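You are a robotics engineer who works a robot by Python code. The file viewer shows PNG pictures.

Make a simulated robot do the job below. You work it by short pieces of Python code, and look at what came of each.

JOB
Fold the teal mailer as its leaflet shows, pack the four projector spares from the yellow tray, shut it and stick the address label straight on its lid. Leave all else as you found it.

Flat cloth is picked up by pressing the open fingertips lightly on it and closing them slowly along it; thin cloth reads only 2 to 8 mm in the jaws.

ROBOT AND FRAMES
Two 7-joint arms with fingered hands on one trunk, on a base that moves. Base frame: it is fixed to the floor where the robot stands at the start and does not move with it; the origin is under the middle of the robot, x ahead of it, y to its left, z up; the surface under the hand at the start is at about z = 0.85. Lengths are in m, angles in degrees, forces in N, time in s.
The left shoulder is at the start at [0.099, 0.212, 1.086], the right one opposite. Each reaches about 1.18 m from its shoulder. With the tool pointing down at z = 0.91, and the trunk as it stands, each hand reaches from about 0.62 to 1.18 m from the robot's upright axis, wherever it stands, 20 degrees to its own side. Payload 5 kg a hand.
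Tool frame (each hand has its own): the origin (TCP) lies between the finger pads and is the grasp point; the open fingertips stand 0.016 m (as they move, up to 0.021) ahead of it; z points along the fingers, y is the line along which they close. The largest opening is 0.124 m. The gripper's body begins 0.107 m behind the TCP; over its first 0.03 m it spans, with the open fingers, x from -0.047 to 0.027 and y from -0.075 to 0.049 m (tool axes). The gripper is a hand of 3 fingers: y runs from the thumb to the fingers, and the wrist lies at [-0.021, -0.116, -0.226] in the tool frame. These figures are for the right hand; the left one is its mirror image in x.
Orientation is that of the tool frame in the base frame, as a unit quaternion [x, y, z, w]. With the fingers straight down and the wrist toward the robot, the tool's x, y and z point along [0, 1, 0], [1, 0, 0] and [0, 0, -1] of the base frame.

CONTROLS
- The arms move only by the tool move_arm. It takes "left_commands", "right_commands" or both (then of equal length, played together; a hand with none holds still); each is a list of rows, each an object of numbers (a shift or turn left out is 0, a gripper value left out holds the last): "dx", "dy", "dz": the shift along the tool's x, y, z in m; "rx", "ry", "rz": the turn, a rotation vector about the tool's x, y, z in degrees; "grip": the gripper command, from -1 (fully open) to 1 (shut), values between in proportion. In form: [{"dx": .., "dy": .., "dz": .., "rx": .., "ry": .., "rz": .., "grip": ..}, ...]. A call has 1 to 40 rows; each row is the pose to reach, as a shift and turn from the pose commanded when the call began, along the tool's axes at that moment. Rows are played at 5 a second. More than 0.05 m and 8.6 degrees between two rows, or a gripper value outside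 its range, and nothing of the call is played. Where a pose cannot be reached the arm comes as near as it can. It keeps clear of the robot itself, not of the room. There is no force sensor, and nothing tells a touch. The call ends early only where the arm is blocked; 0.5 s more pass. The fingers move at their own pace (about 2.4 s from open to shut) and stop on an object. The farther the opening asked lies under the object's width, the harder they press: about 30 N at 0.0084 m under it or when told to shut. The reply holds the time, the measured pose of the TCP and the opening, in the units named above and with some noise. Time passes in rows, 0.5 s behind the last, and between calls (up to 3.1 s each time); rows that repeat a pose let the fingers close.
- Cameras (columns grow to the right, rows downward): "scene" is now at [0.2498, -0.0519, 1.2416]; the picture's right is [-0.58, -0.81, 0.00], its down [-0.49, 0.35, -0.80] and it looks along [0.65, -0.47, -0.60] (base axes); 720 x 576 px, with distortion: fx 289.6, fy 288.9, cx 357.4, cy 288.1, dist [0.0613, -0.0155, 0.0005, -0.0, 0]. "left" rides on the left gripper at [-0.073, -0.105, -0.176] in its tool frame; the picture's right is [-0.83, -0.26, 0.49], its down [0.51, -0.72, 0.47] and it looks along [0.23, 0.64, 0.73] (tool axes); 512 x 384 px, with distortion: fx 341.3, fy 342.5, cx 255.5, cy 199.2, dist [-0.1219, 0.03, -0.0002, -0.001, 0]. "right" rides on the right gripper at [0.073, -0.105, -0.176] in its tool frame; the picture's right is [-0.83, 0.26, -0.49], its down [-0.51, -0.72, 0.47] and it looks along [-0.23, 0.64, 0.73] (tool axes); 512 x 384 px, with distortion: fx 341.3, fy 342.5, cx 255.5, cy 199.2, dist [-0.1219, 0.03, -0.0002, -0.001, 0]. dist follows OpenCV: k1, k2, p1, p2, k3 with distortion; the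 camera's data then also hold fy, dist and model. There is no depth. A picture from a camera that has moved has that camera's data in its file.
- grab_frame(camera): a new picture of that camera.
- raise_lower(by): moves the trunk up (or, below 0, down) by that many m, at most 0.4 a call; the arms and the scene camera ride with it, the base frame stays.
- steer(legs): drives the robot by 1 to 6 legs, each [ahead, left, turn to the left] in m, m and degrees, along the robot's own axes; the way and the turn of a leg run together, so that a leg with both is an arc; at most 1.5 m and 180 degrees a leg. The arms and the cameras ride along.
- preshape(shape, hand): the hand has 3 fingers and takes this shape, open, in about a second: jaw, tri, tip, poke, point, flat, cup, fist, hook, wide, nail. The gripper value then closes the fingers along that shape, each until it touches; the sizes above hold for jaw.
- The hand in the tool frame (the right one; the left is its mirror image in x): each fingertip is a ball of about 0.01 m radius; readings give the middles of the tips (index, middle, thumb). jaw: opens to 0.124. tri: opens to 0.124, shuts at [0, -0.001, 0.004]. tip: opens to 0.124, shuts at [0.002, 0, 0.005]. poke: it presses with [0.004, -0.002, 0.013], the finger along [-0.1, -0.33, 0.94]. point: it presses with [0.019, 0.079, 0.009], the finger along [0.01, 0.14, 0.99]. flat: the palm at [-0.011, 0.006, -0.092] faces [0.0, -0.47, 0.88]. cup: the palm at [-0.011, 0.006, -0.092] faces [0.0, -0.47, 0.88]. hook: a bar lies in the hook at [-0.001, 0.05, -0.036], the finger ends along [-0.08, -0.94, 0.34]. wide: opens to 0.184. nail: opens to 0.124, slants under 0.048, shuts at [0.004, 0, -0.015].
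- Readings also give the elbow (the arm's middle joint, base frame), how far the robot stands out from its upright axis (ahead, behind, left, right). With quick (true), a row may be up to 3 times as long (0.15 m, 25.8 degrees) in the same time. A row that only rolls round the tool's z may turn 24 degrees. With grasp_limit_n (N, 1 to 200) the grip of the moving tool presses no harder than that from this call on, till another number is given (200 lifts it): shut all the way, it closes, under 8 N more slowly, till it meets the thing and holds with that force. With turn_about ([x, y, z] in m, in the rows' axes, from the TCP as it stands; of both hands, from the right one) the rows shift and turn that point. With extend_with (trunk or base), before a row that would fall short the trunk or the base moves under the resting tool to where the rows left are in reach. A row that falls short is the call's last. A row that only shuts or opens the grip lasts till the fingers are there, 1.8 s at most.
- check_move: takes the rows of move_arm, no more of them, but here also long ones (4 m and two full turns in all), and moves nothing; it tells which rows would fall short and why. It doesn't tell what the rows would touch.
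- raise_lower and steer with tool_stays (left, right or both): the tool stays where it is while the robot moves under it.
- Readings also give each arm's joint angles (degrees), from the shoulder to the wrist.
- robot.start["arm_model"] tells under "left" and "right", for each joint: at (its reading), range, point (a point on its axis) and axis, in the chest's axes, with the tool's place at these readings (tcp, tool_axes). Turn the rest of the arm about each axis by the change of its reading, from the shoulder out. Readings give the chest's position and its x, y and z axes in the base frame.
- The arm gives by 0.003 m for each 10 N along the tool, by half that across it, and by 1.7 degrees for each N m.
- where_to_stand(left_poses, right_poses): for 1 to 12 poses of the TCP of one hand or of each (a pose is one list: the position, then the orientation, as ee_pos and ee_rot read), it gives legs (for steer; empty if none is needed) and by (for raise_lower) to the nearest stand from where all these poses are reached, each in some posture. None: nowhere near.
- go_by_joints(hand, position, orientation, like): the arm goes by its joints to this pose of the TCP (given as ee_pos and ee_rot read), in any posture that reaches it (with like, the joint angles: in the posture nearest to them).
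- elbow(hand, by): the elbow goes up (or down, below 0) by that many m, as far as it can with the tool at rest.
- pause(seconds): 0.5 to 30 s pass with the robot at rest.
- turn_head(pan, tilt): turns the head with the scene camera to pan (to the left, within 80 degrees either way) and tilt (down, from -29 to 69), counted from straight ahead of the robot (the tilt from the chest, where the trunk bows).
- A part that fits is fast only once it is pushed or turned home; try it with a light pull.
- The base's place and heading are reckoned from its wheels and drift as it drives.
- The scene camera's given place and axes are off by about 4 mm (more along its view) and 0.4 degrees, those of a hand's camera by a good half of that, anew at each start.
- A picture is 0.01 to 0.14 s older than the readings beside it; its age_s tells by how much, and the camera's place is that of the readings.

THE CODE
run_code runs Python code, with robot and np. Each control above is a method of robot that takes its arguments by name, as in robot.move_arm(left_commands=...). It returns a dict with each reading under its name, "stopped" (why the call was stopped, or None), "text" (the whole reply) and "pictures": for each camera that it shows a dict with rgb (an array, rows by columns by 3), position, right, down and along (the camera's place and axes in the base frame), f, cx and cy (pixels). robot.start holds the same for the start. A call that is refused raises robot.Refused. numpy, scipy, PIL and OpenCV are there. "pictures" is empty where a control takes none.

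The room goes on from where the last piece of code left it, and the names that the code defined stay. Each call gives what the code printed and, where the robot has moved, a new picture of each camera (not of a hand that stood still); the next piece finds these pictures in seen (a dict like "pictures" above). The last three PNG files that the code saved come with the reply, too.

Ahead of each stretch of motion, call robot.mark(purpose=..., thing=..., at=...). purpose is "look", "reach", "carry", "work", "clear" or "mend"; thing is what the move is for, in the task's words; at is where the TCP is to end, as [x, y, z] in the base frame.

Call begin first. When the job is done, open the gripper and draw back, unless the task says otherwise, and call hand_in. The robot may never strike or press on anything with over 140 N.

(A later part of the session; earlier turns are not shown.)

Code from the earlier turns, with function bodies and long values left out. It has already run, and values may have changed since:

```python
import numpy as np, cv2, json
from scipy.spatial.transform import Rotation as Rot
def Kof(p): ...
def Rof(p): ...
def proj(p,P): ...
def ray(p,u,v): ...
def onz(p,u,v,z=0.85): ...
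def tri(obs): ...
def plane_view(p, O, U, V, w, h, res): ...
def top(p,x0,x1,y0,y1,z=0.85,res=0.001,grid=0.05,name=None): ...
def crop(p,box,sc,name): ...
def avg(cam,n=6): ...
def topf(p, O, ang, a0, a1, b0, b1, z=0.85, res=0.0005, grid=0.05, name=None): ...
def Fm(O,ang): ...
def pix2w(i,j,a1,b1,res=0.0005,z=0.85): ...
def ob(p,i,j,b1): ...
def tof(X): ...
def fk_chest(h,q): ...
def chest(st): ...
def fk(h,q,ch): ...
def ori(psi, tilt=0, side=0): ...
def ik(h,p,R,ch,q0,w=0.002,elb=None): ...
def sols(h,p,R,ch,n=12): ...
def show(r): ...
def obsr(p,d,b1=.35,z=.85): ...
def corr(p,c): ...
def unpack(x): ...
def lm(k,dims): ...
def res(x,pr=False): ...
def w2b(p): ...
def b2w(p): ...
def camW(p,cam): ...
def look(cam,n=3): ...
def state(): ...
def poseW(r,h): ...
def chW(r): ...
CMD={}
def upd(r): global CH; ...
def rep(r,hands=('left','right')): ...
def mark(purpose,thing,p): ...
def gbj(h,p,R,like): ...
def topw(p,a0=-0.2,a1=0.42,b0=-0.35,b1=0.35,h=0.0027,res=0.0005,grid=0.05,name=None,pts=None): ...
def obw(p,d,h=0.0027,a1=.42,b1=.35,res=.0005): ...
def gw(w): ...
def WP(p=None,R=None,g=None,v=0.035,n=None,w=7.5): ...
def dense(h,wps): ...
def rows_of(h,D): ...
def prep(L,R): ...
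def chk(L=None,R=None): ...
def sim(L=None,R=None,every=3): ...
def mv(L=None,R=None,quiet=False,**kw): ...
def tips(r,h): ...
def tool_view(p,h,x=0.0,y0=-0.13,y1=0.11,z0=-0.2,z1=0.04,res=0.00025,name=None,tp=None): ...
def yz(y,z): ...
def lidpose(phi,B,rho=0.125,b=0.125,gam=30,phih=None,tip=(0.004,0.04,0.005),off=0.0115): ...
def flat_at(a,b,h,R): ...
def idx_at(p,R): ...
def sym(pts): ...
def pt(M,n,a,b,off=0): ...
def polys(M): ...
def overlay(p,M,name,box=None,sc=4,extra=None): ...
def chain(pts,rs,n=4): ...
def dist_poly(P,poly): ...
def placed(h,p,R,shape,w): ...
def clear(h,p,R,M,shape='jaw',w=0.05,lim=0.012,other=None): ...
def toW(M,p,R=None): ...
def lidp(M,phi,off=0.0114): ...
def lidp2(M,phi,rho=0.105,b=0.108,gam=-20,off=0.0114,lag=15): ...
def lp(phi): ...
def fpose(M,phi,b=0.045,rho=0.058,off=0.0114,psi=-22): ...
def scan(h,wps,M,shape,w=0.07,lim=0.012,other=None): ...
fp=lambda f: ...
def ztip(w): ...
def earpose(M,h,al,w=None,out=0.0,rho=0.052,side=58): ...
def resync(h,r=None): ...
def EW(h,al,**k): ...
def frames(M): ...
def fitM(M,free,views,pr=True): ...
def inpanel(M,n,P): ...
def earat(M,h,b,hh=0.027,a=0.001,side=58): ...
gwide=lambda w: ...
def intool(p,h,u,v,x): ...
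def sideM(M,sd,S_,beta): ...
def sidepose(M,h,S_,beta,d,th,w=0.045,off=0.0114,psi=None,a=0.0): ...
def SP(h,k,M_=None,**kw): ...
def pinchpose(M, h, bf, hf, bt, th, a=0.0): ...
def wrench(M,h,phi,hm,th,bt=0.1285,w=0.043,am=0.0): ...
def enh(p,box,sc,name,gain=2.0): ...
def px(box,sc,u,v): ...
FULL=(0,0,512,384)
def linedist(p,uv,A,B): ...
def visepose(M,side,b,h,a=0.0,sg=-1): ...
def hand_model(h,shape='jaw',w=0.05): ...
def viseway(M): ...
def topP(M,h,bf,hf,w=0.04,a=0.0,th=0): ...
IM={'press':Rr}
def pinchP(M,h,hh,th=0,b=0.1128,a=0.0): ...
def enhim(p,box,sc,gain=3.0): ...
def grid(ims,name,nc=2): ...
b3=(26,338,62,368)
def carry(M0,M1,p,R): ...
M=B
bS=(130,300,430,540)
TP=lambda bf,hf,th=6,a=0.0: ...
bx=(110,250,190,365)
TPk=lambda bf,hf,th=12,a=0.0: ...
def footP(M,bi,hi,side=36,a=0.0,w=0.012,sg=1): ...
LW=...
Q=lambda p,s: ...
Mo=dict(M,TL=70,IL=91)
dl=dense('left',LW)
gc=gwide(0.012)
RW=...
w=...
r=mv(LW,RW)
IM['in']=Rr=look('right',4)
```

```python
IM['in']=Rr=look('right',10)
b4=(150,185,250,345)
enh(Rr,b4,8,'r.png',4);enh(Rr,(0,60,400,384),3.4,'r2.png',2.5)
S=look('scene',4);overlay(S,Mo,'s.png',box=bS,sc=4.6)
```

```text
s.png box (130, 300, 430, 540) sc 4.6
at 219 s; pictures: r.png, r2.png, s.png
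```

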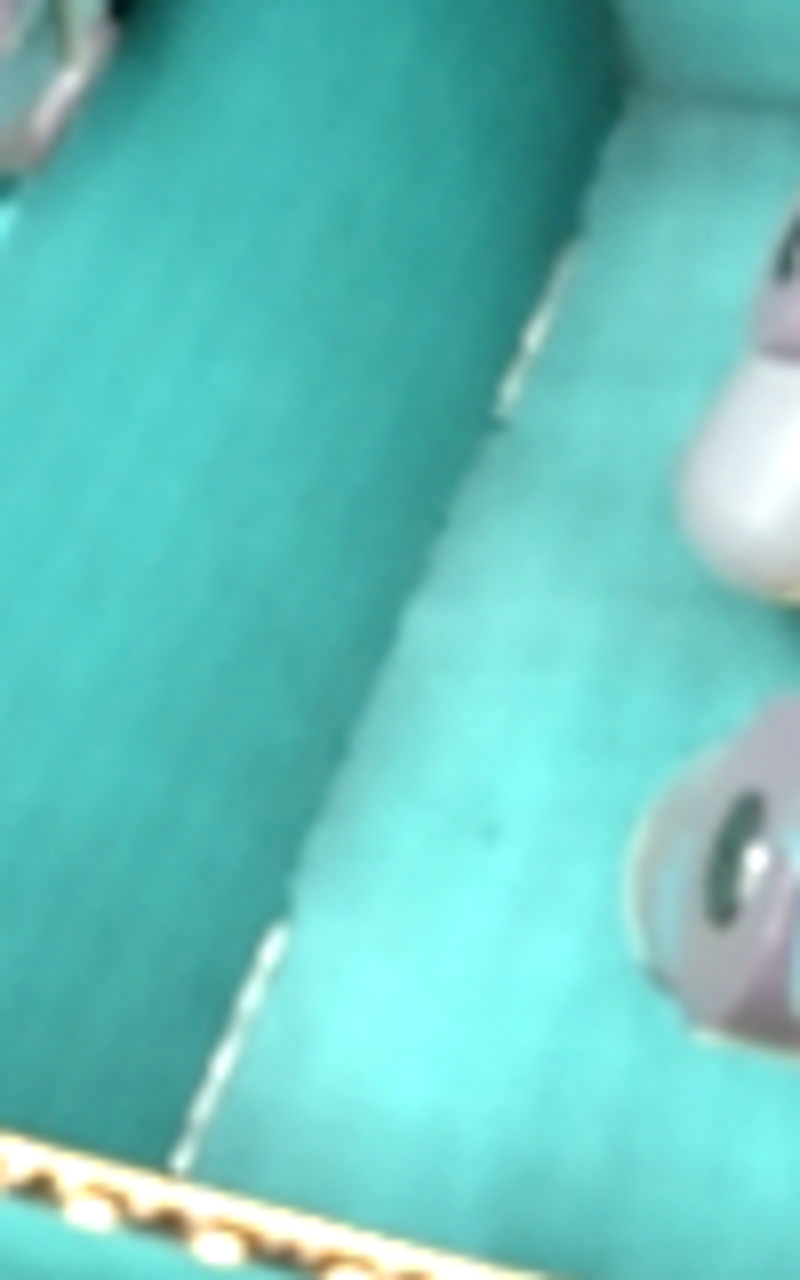

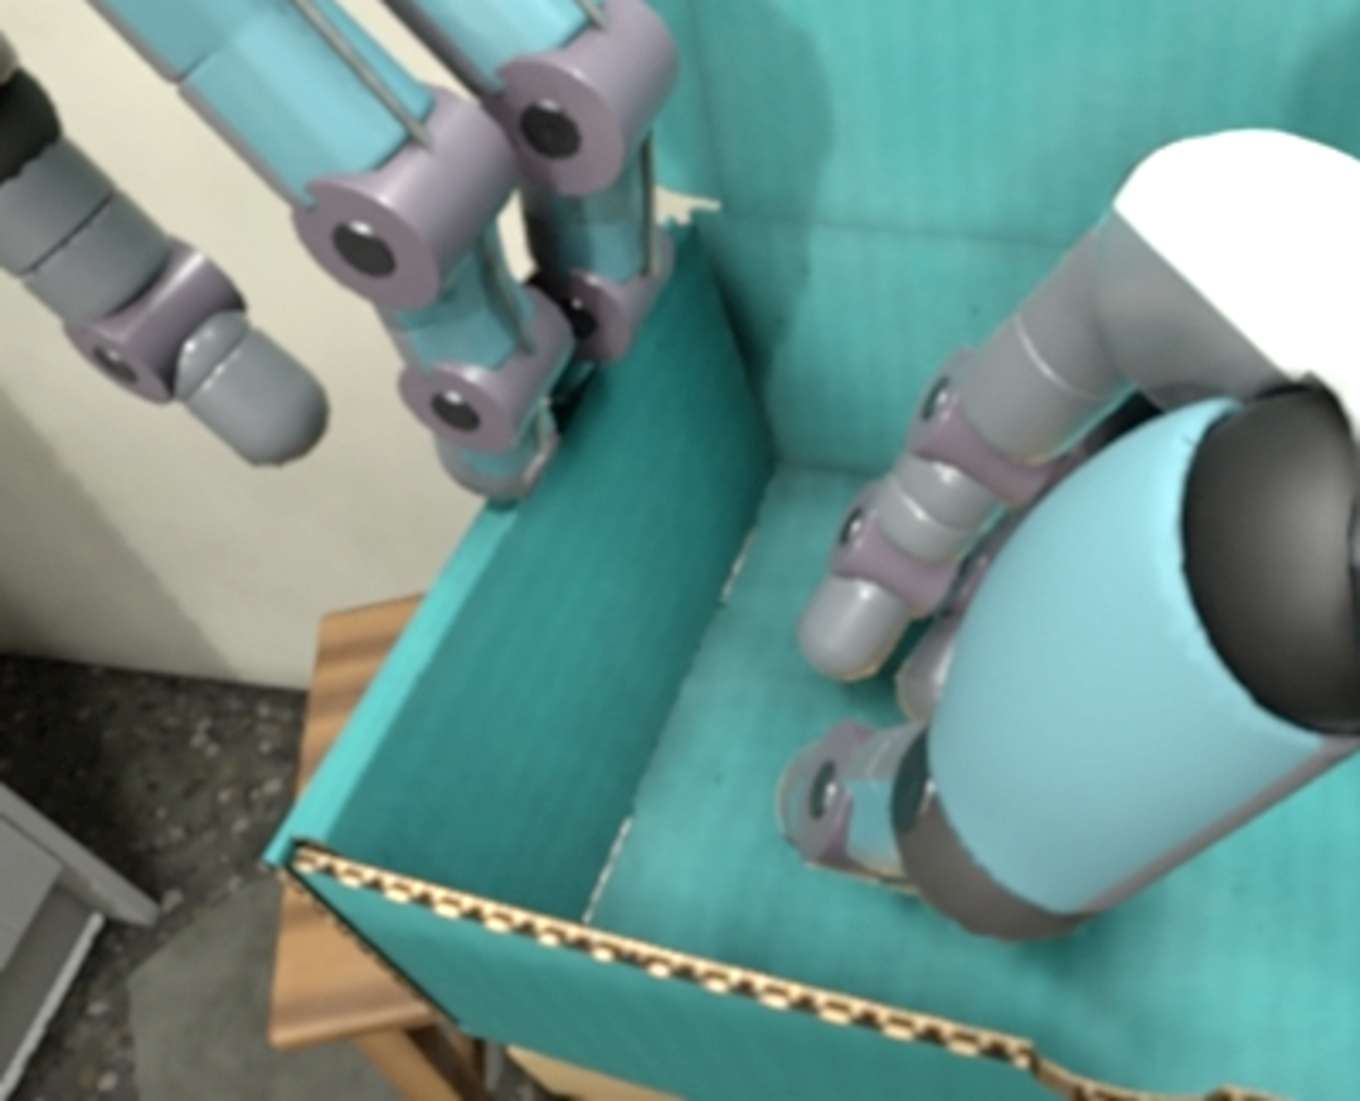

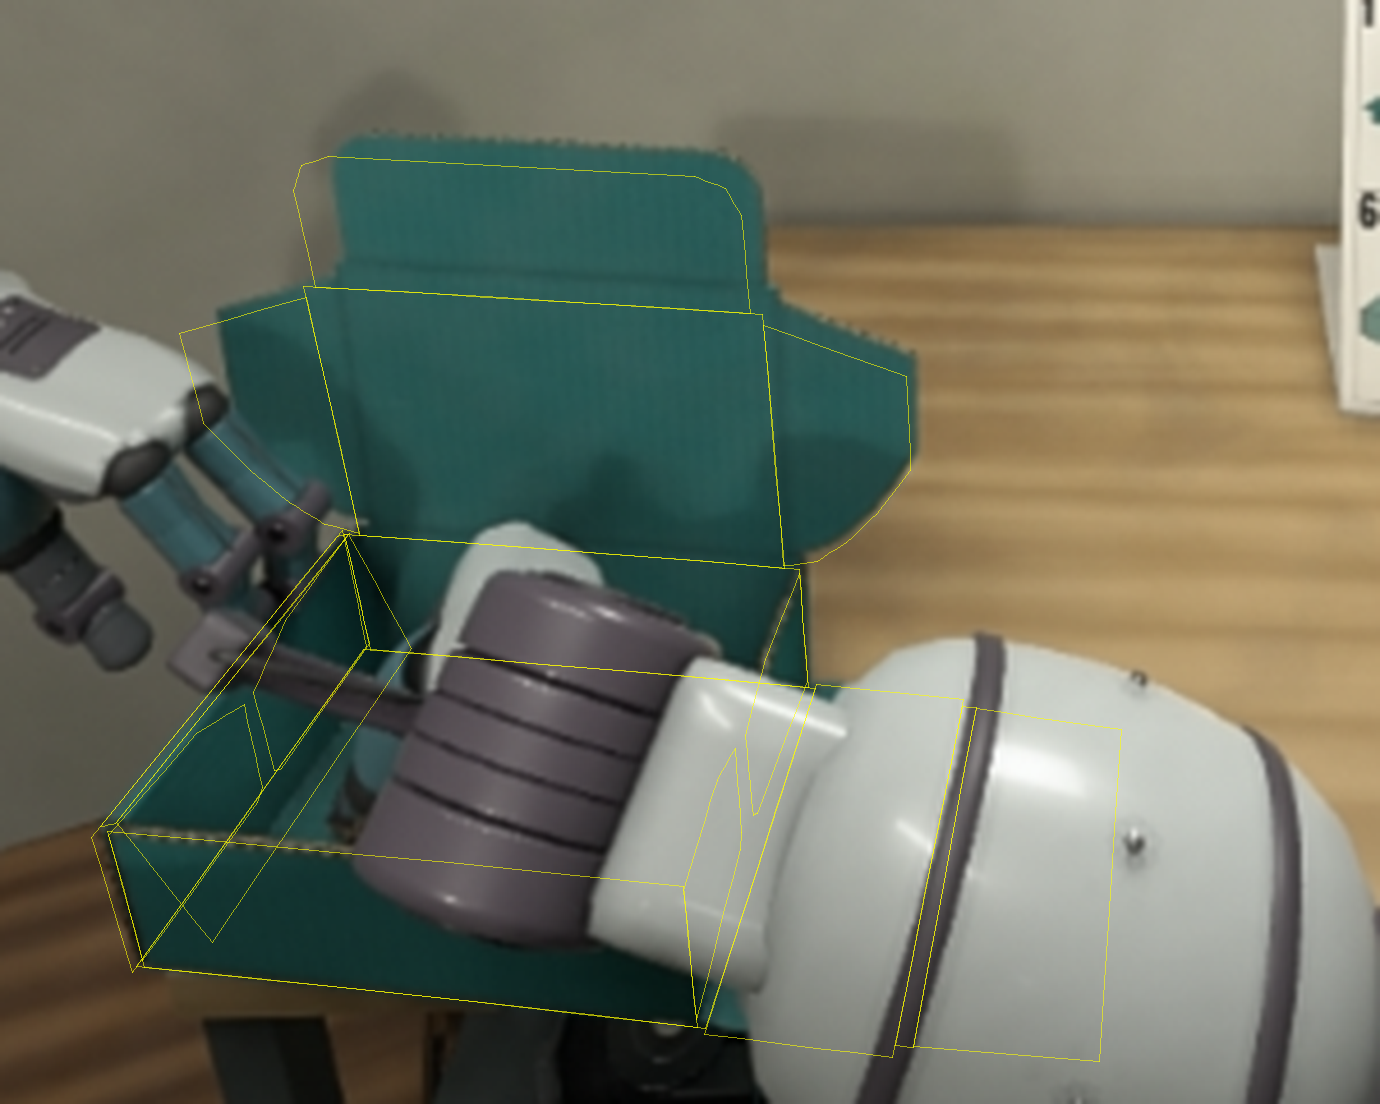

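```python
M.update(a=-0.0865,b=0.1745,K=85)
pf,Rf=footP(M,0.0985,0.030,a=0.012)
mark('work','left inner side wall',pf)
r=mv(None,[WP(*footP(M,0.085,0.030,a=0.012)),WP(pf,Rf,n=3)])
def rel(M,P): return ((np.array(P)-[M['a'],M['b'],0])@Rot.from_euler('z',M['yaw'],degrees=True).as_matrix()).round(4)
print(rel(M,tips(r,'right')),rel(M,tips(r,'left')))
IM['foot']=Rr=look('right',8)
b5=(170,170,300,350)
enh(Rr,b5,7,'r.png',4)
```

```text
t 219.8 stopped None
  left [-0.062   0.3169  0.0844] err mm [-0.4  1.7  4.7] deg [-0.4 -0.1  0. ] w 0.0378 q [68, 51, -23, 82, 107, -100, -75] elb [-0.45  0.51  0.16]
  right [-0.0793  0.2611  0.028 ] err mm [ 0.3 -1.5 -0.8] deg [-0.1  0.  -0.1] w 0.0101 q [79, 6, -71, 101, 14, -75, 101] elb [-0.3  -0.29  0.09]
[[ 0.0109  0.0964  0.0286]
 [ 0.0122  0.0763  0.0146]
 [-0.0206  0.0895  0.0246]] [[-0.0025  0.1141  0.0861]
 [ 0.0223  0.1149  0.0858]
 [ 0.0066  0.1753  0.074 ]]
at 220 s; pictures: scene, right, r.png
```

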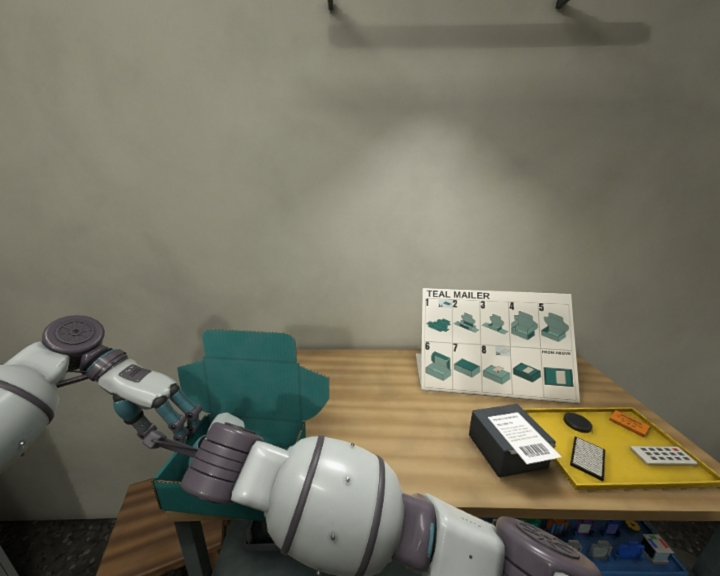

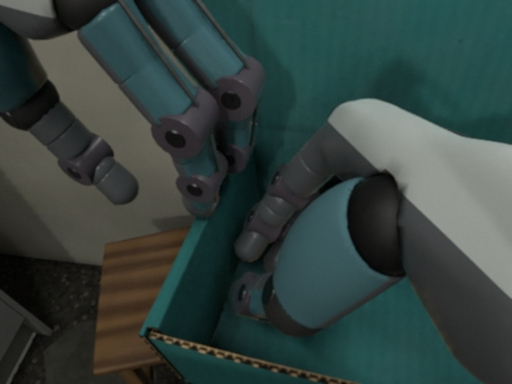

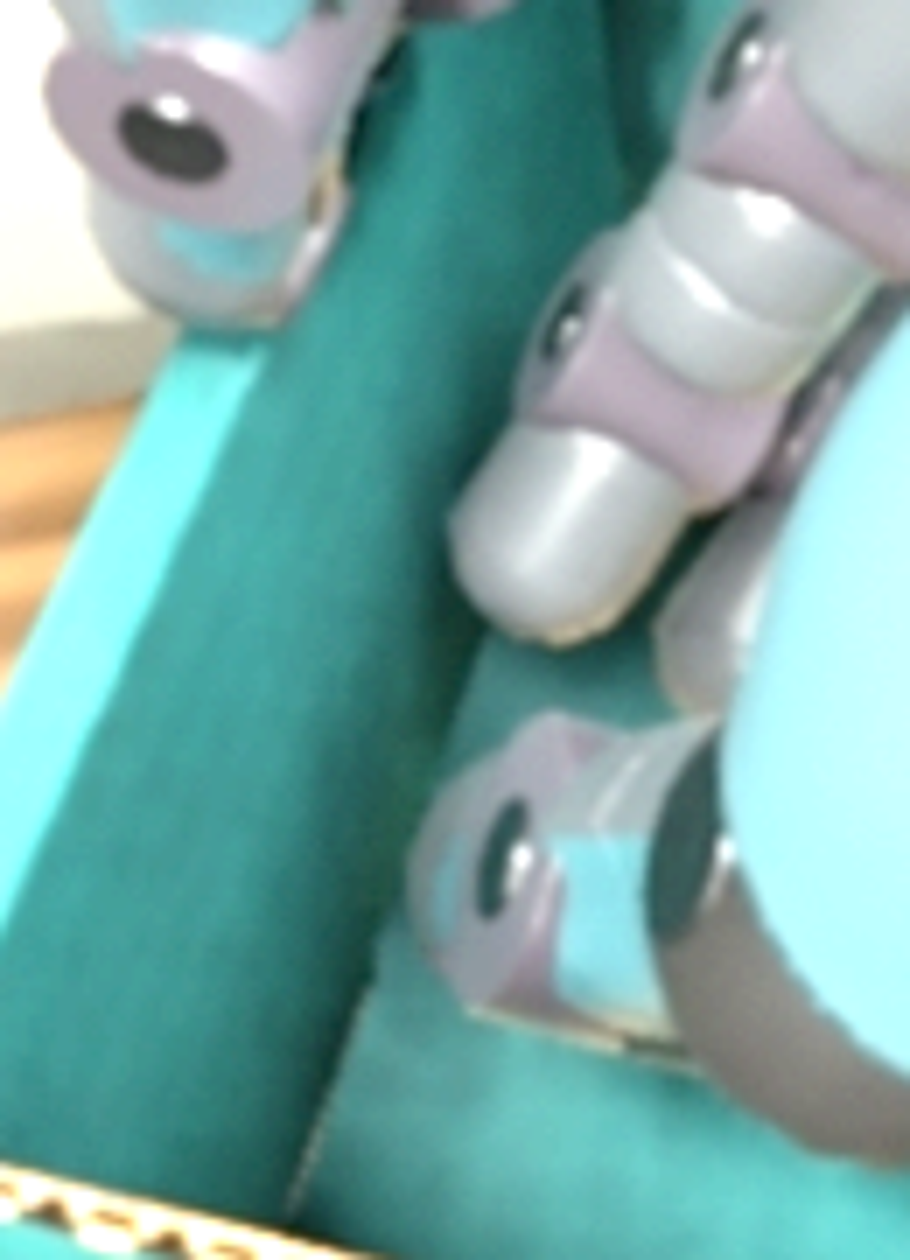

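```python
pf,Rf=footP(M,0.1025,0.031,a=0.012)
r=mv(None,[WP(pf,Rf,n=2)])
print(rel(M,tips(r,'right')),rel(M,tips(r,'left')))
IM['foot2']=Rr=look('right',8)
b6=(130,270,250,384)
grid([enhim(IM[k],b6,6,4) for k in['foot','foot2']],'g.png',2)
```

```text
t 220.7 stopped None
  left [-0.0612  0.3173  0.0846] err mm [0.4 2.1 4.9] deg [-0.5 -0.2  0.2] w 0.0391 q [68, 51, -23, 82, 107, -100, -75] elb [-0.44  0.51  0.16]
  right [-0.0789  0.2654  0.029 ] err mm [ 0.2 -1.2 -0.8] deg [-0.1 -0.1 -0.3] w 0.0105 q [79, 6, -72, 100, 14, -75, 101] elb [-0.3  -0.29  0.09]
[[ 0.011   0.1004  0.0294]
 [ 0.0121  0.0805  0.0156]
 [-0.0207  0.0938  0.0256]] [[-0.001   0.1157  0.0868]
 [ 0.0243  0.1152  0.087 ]
 [ 0.0073  0.1757  0.0741]]
at 221 s; pictures: scene, g.png
```

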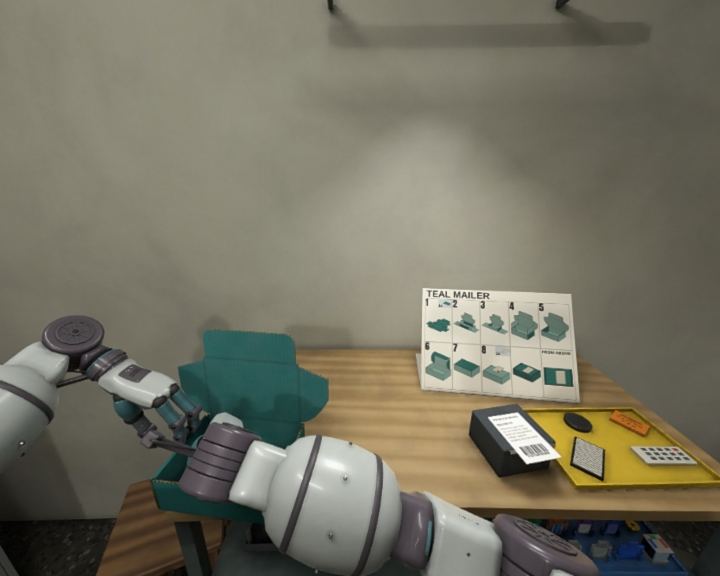

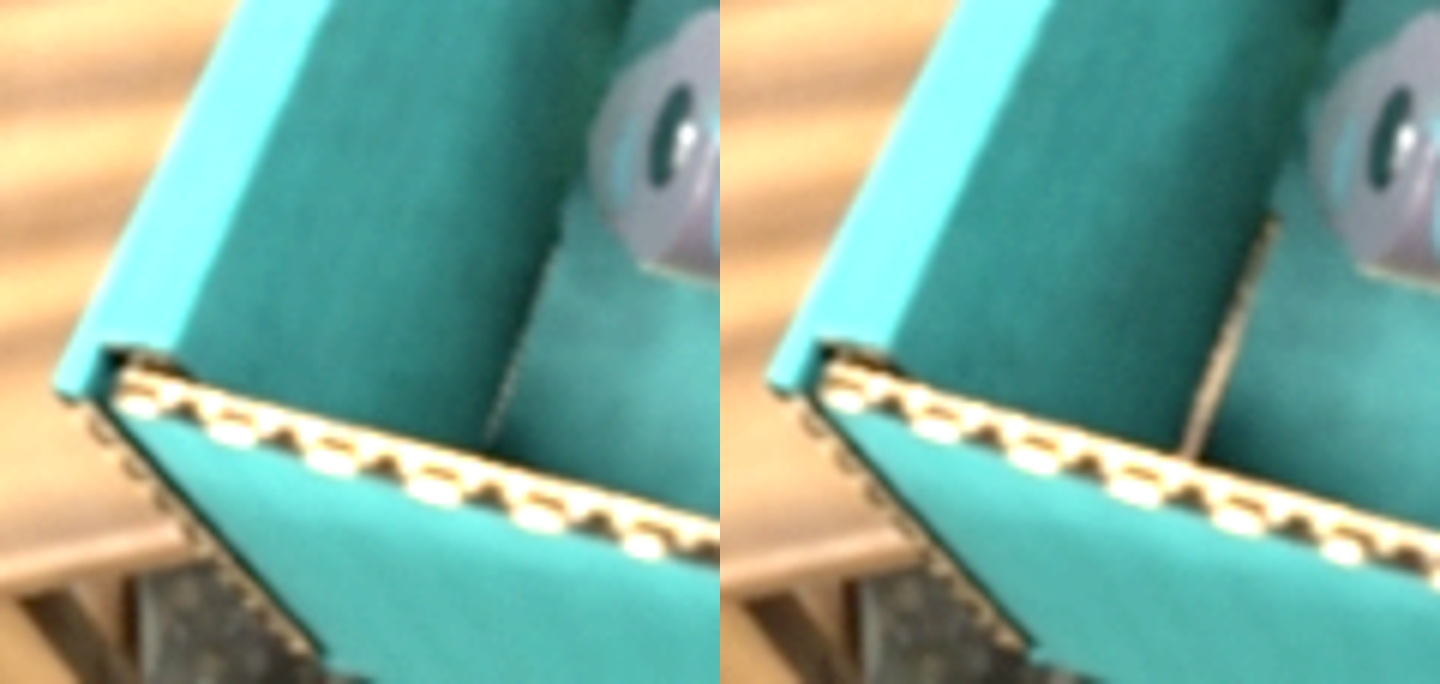

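```python
M.update(b=0.1755)
LW=[TPk(0.108,0.075,12,0.012),TPk(0.1055,0.068,12,0.012),WP(n=5)]
mark('work','top strip of the left side wall',LW[1]['p'])
r=mv(LW,None)
print(rel(M,tips(r,'right')),rel(M,tips(r,'left')))
IM['home']=Rr=look('right',6)
r=mv(None,[WP(*footP(M,0.088,0.031,a=0.012),n=2)])
IM['home2']=Rr=look('right',6)
grid([enhim(IM[k],b6,6,4) for k in['home','home2']],'g.png',2)
enh(Rr,(100,100,300,384),4.5,'r.png',3.5)
```

```text
t 222.5 stopped None
  left [-0.0602  0.3154  0.0836] err mm [ 1.1  6.1 16.9] deg [-1.5 -0.9  0.3] w 0.0368 q [68, 51, -22, 82, 107, -99, -76] elb [-0.45  0.51  0.16]
  right [-0.0789  0.2643  0.0298] err mm [ 0.2 -2.3  0. ] deg [-0.1  0.1 -0.2] w 0.0121 q [79, 6, -72, 100, 14, -75, 101] elb [-0.3  -0.29  0.09]
[[ 0.0128  0.0987  0.0307]
 [ 0.0123  0.0785  0.0164]
 [-0.0205  0.0917  0.0264]] [[0.0005 0.1127 0.0852]
 [0.0256 0.1139 0.0863]
 [0.0088 0.1727 0.0726]]
t 224.0 stopped None
  left [-0.0601  0.3158  0.0838] err mm [ 1.2  6.5 17.1] deg [-1.6 -1.1  0.4] w 0.0393 q [68, 51, -22, 82, 107, -99, -76] elb [-0.45  0.51  0.16]
  right [-0.0804  0.2549  0.0293] err mm [ 0.4  1.7 -0.5] deg [-0.1 -0.1 -0. ] w 0.0113 q [79, 7, -71, 102, 15, -75, 100] elb [-0.3  -0.3   0.09]
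at 224 s; pictures: scene, right, g.png, r.png
```

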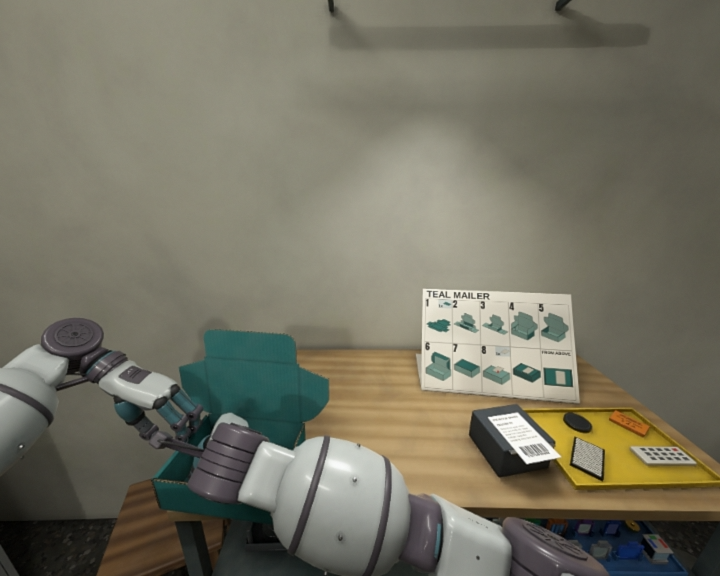

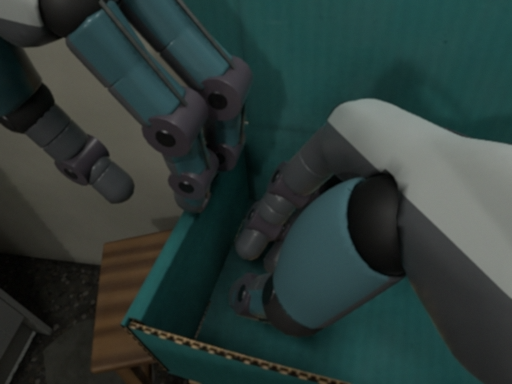

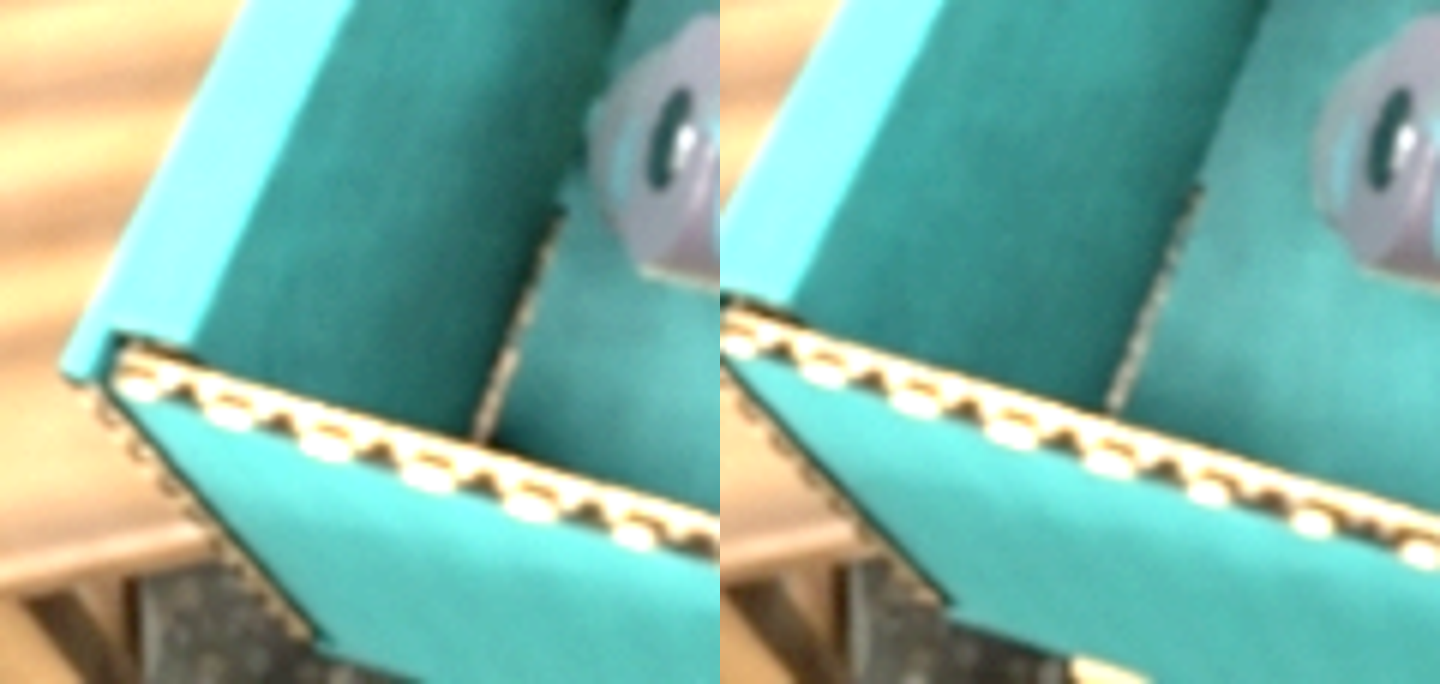

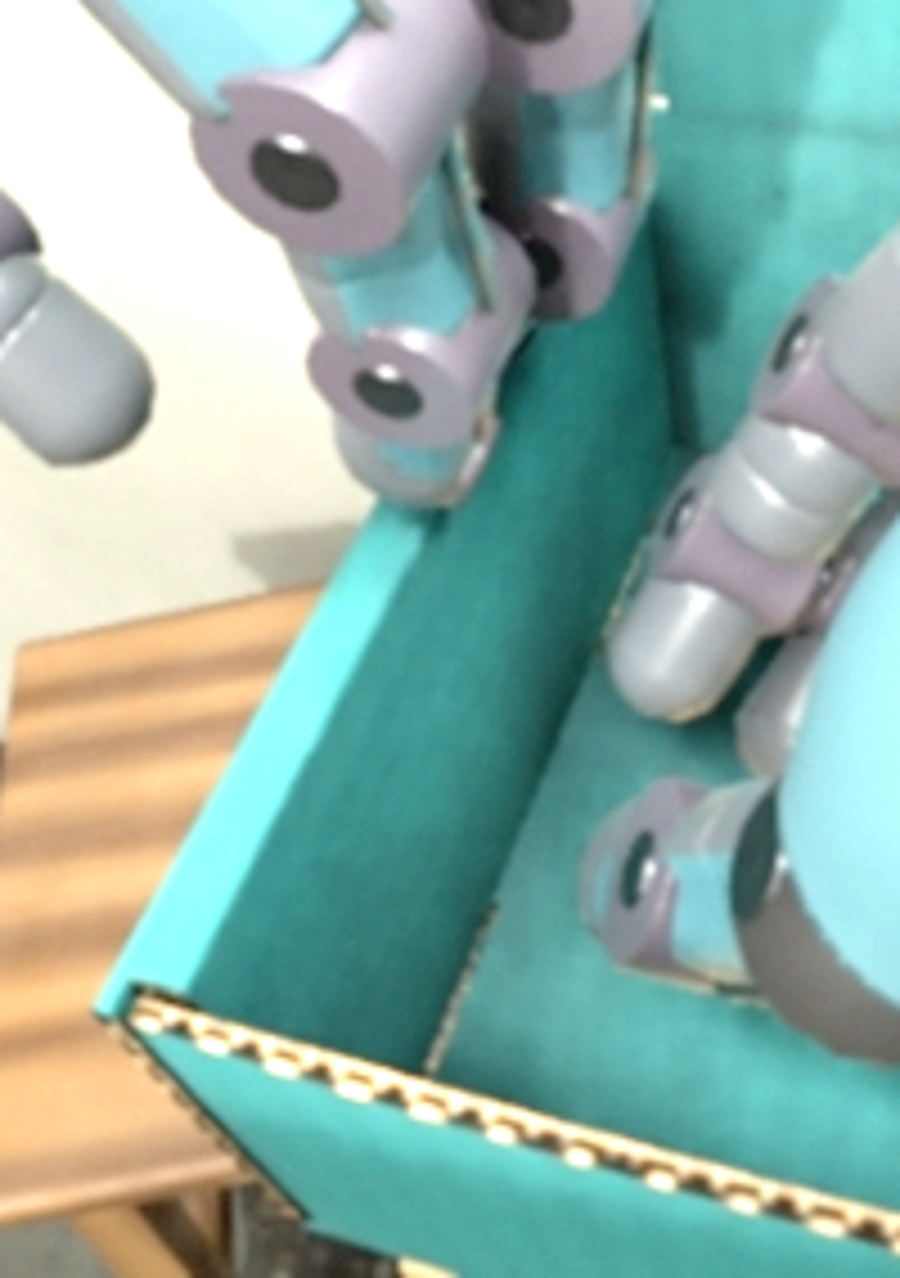

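```python
LW=[TPk(0.109,0.076,12,0.012),TPk(0.111,0.082,12,0.012),TPk(0.112,0.086,12,0.012),TPk(0.112,0.090,12,0.012),TPk(0.112,0.098,12,0.012)]
mark('clear','top strip of the left side wall',LW[-1]['p'])
r=mv(LW,None)
IM['rel6']=Rr=look('right',6)
grid([enhim(IM[k],(110,250,250,384),5,4) for k in['home2','rel6']],'g.png',2)
enh(Rr,(100,100,300,384),4.5,'r.png',3.5)
```

```text
t 225.6 stopped None
  left [-0.0601  0.317   0.0975] err mm [0.4 1.2 0.8] deg [ 0.1 -0.1 -0.1] w 0.0409 q [69, 51, -23, 83, 107, -101, -74] elb [-0.44  0.51  0.17]
  right [-0.0791  0.2551  0.0282] err mm [ 1.7  1.9 -1.6] deg [-0.1 -0.   0. ] w 0.0104 q [79, 7, -71, 102, 15, -75, 100] elb [-0.3  -0.3   0.09]
at 226 s; pictures: scene, left, g.png, r.png
```

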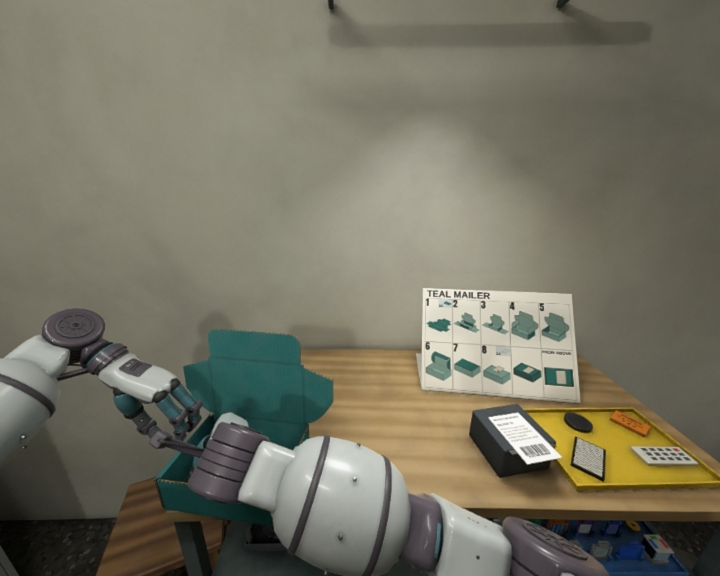

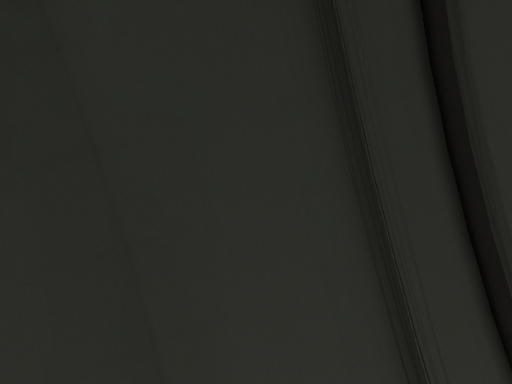

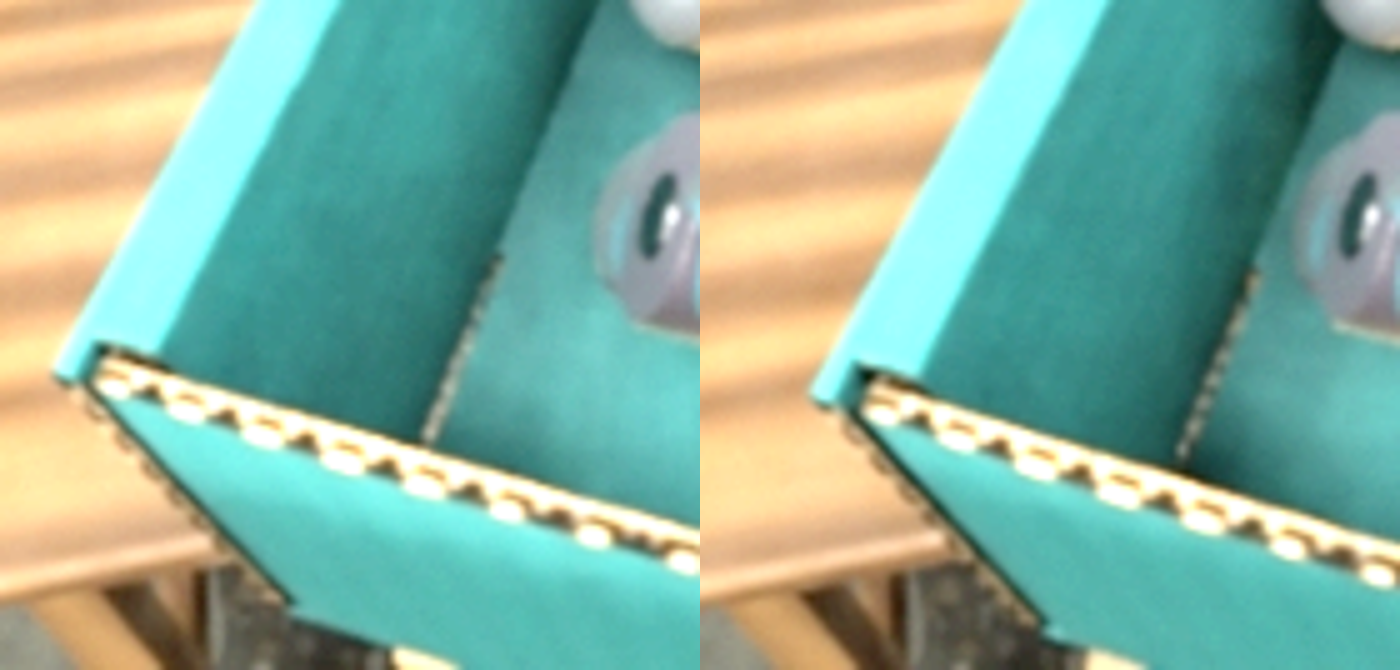

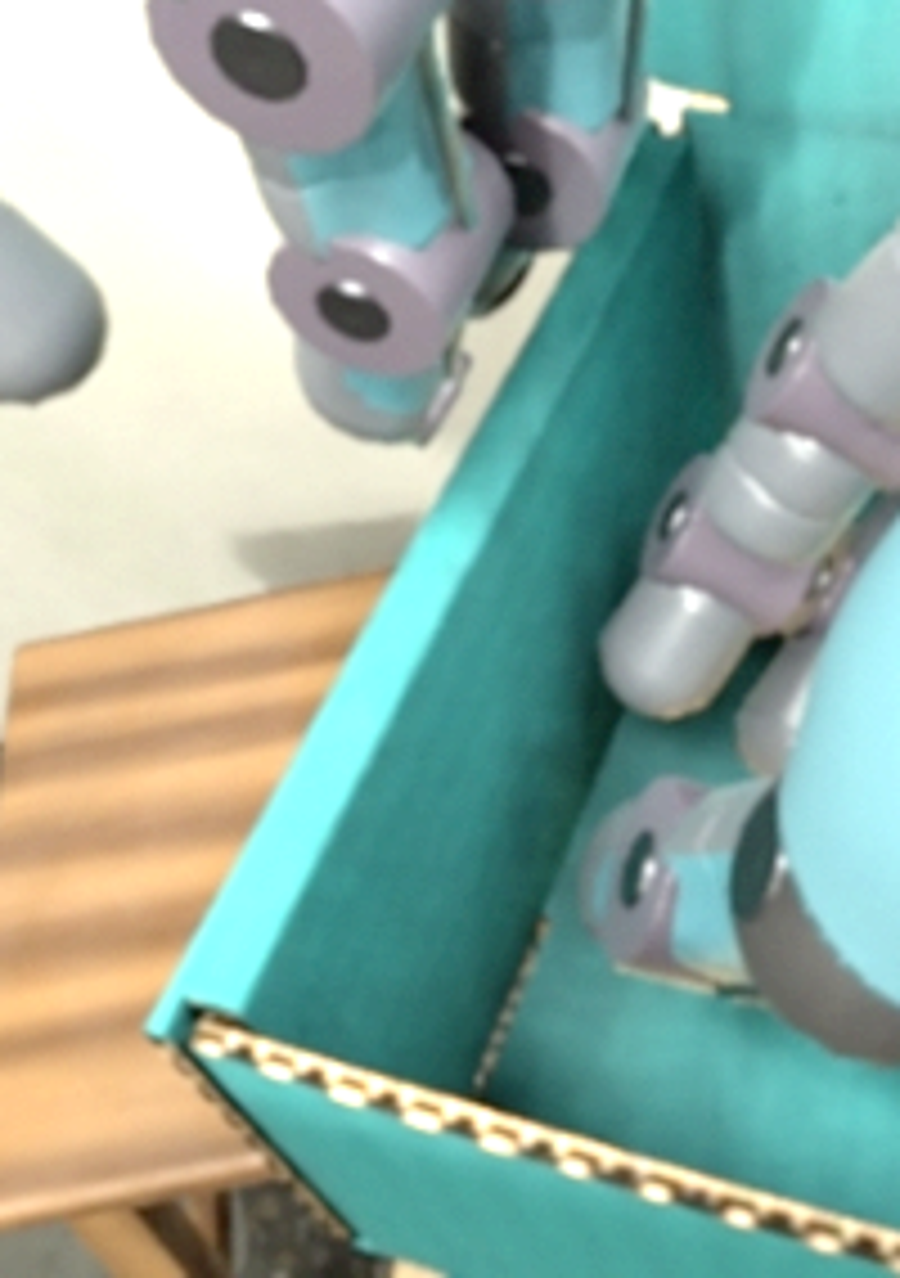

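```python
S=look('scene',4);Rr=IM['rel6']
views=[(Rr,(100,100,300,384),4.5,[('SL',-0.076,0.19,157,1032),('F',-0.1465,0.113,200,1030),('base',-0.0255,0.1075,545,920),('lid',0.1485,0.1056,727,103)])]
enh(S,bS,4.6,'s.png',1.6)
Mf=fitM(dict(M,b=0.169,F=90,K=85),['a','b','K'],views)
overlay(S,Mf,'s.png',box=bS,sc=4.6);overlay(Rr,Mf,'r.png',box=FULL,sc=2.7)
```

```text
{'a': -0.0811, 'b': 0.1704, 'yaw': -7.1, 'K': 86.2, 'lid': 0, 'wL': 2.0, 'SL': 90, 'F': 90, 'eFL': 90, 'eKL': 90, 'eFR': 95, 'eKR': 93, 'TL': 90, 'IL': 90} res [ 0.5  0.4  0.7 -0.5 -0.8  0.9 -7.5 -0.6]
s.png box (130, 300, 430, 540) sc 4.6
r.png box (0, 0, 512, 384) sc 2.7
at 226 s; pictures: s.png, r.png
```

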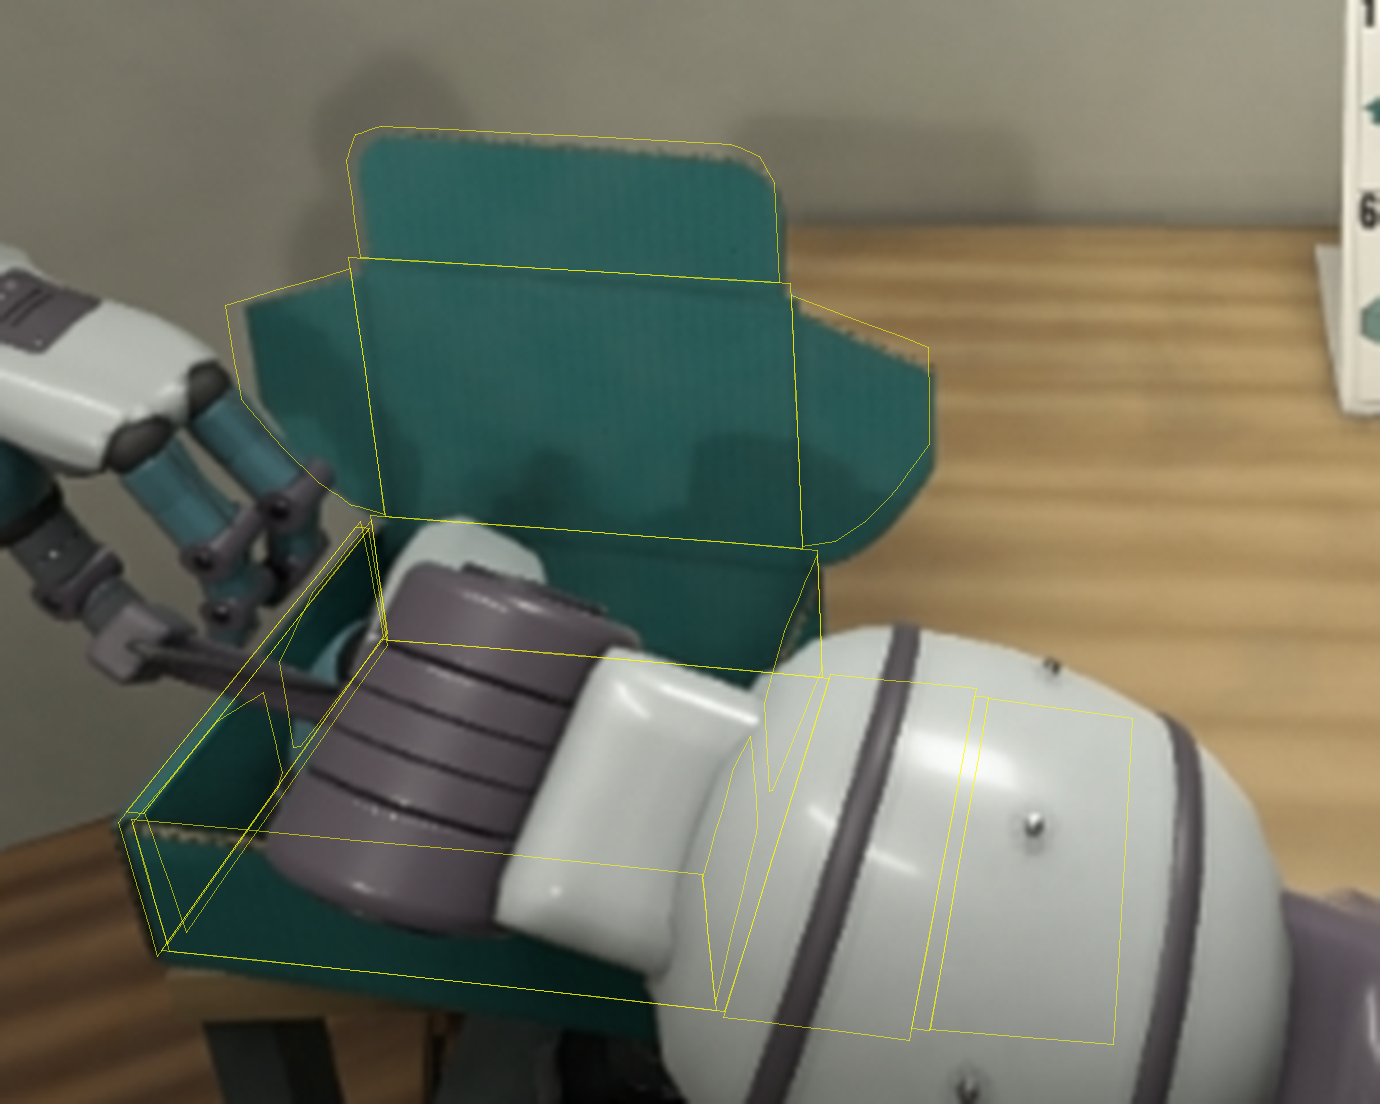

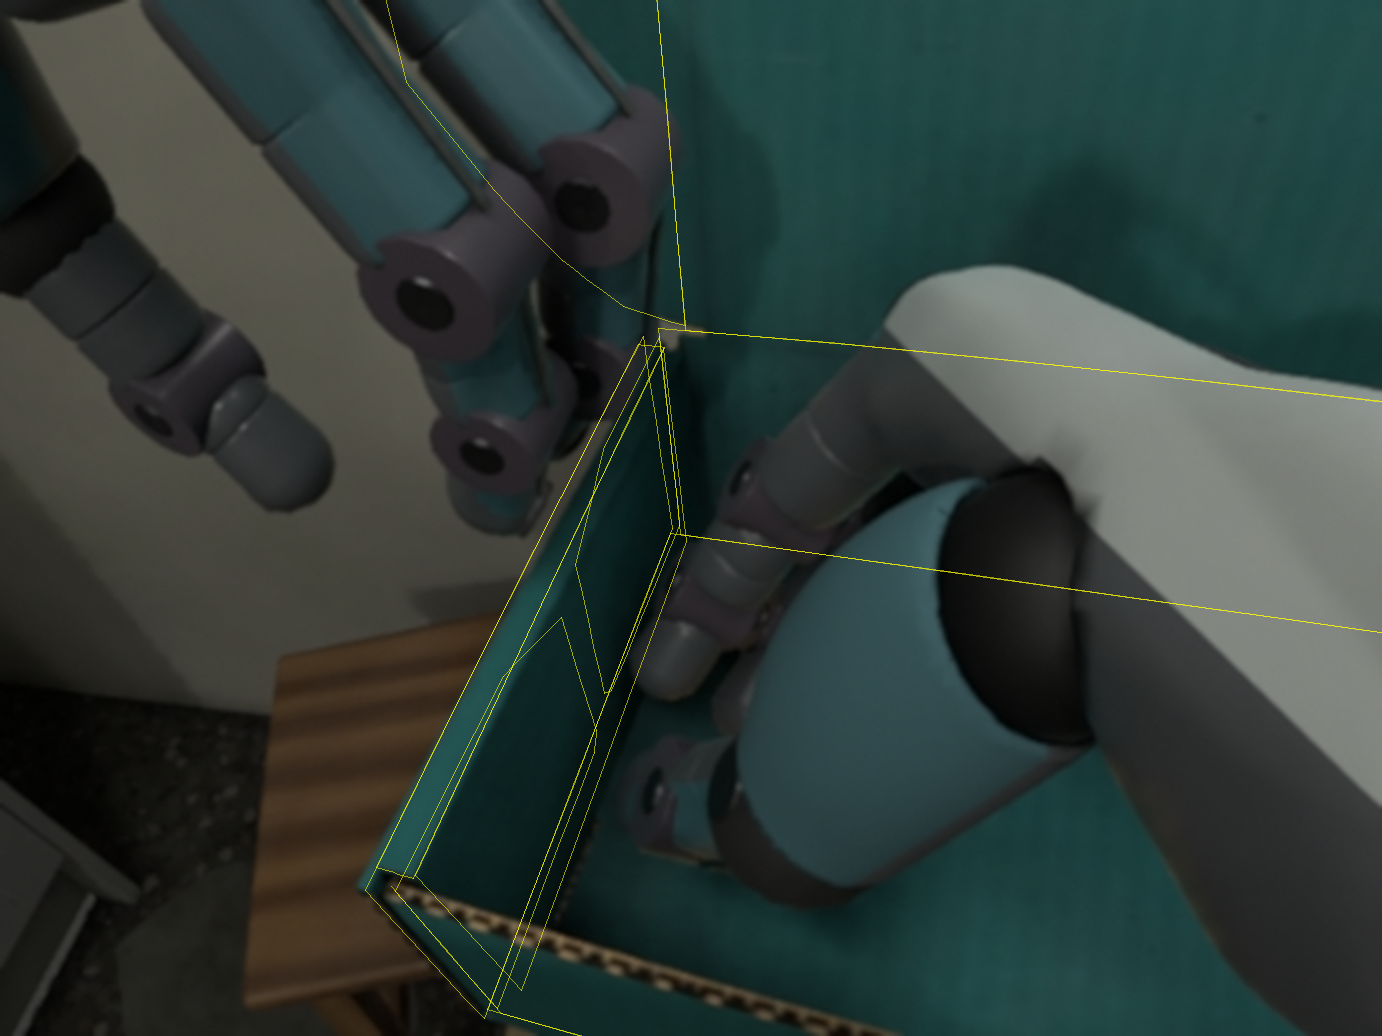

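```python
views=[(Rr,(100,100,300,384),4.5,[('SL',-0.076,0.19,157,1032),('F',-0.1465,0.113,200,1030),('base',-0.0255,0.1075,545,920)]),(S,bS,4.6,[('F',-0.1465,0.113,131,828),('F',-0.074,0.113,163,958),('lid',0.292,0.1056,362,260),('lid',0.292,-0.1056,797,293),('wL',0.2639,0.169,245,305),('wR',0.2639,-0.169,935,362),('K',0.1485,-0.113,826,565)])]
M=fitM(dict(M,b=0.169,F=90,K=85),['a','b','yaw','K'],views)
KR=[(0,0,0.052,76,36,-0.056),(10,6,0.052,74,39,-0.055),(20,12,0.052,70,45,-0.051),(32,16,0.052,65,54,-0.042),(44,18,0.051,62,62,-0.032),(56,20,0.05,58,70,-0.024),(68,20,0.05,55,77,-0.018),(80,20,0.049,52,83,-0.015),(90,22,0.048,50,88,-0.012),(90,40,0.047,45,90,-0.01),(90,58,0.045,39,90,-0.01),(90,75,0.043,34,90,-0.01),(90,90,0.042,29,90,-0.01),(90,105,0.044,25,90,-0.01),(90,120,0.047,20,90,-0.01)]
SPR=lambda k,**kw:sidepose(M,'right',*k[:4],psi=k[4],a=k[5],**kw)
pH,RH=toW(M,[0.002,0.022,0.0135],ori(0))
oH=placed('left',pH,RH,'wide',0.06)
print('holder',clear('left',pH+[0,0,0.006],RH,M,'wide',0.06,0.008))
for k in KR:
    p,R=SPR(k);o=placed('right',p,R,'wide',0.045)
    print(k[:2],p.round(3),'wrist',o['wrist'][1,:3].round(3),clear('right',p,R,sideM(M,'R',k[0],k[1]),'wide',0.045,0.005,oH))
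```

```text
{'a': -0.0857, 'b': 0.1686, 'yaw': -9.2, 'K': 85.9, 'lid': 0, 'wL': 2.0, 'SL': 90, 'F': 90, 'eFL': 90, 'eKL': 90, 'eFR': 95, 'eKR': 93, 'TL': 90, 'IL': 90} res [-0.4  0.2 -0.2 -0.4  1.   1.8 -0.2 -1.8  1.2 -1.3 -0.1 -0.6  0.3  0.2 -1.  -0.5  0.2 -0.  -0.6 -0.1]
holder [('index', 'base', 2), ('index', 'table', 4), ('middle', 'base', 2), ('middle', 'K', 2), ('middle', 'lid', 7), ('middle', 'table', 4), ('thumb', 'base', 3), ('thumb', 'table', 5)]
(0, 0) [-0.194 -0.071 -0.04 ] wrist [-0.405 -0.201 -0.098] [('index', 'IR', -8), ('middle', 'IR', -12)]
(10, 6) [-0.193 -0.072 -0.011] wrist [-0.399 -0.214 -0.06 ] [('index', 'IR', -9), ('middle', 'IR', -9)]
(20, 12) [-0.19  -0.069  0.019] wrist [-0.382 -0.233 -0.013] [('index', 'IR', -11), ('middle', 'IR', -4)]
(32, 16) [-0.179 -0.06   0.049] wrist [-0.344 -0.253  0.039] [('index', 'IR', -9), ('middle', 'IR', 1)]
(44, 18) [-0.165 -0.045  0.071] wrist [-0.302 -0.26   0.075] [('index', 'IR', -5), ('middle', 'IR', 4)]
(56, 20) [-0.152 -0.026  0.09 ] wrist [-0.257 -0.257  0.111] [('index', 'IR', -4), ('middle', 'IR', 4)]
(68, 20) [-0.141 -0.005  0.102] wrist [-0.216 -0.246  0.137] [('index', 'IR', -3), ('middle', 'IR', 3)]
(80, 20) [-0.132  0.019  0.108] wrist [-0.181 -0.227  0.156] [('index', 'IR', -2), ('middle', 'IR', 2)]
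(90, 22) [-0.123  0.041  0.109] wrist [-0.151 -0.206  0.165] [('index', 'IR', 0), ('middle', 'IR', 0)]
(90, 40) [-0.118  0.053  0.105] wrist [-0.136 -0.189  0.183] [('index', 'IR', 0), ('middle', 'IR', 0)]
(90, 58) [-0.117  0.063  0.098] wrist [-0.133 -0.17   0.201] [('index', 'IR', 0), ('middle', 'IR', 0), ('thumb', 'SR', 4), ('thumb', 'TR', 4)]
(90, 75) [-0.116  0.069  0.089] wrist [-0.13  -0.154  0.211] [('index', 'IR', 0), ('middle', 'IR', 0), ('thumb', 'SR', 0), ('thumb', 'TR', 3)]
(90, 90) [-0.115  0.072  0.08 ] wrist [-0.128 -0.14   0.221] [('index', 'IR', 0), ('middle', 'IR', 0), ('thumb', 'SR', -1)]
(90, 105) [-0.115  0.075  0.07 ] wrist [-0.126 -0.126  0.225] [('index', 'IR', 0), ('middle', 'IR', 0), ('thumb', 'SR', -3)]
(90, 120) [-0.114  0.076  0.058] wrist [-0.123 -0.112  0.231] [('index', 'IR', 0), ('middle', 'IR', 0), ('thumb', 'SR', -2)]
at 226 s; pictures: none, as the robot has not moved
```

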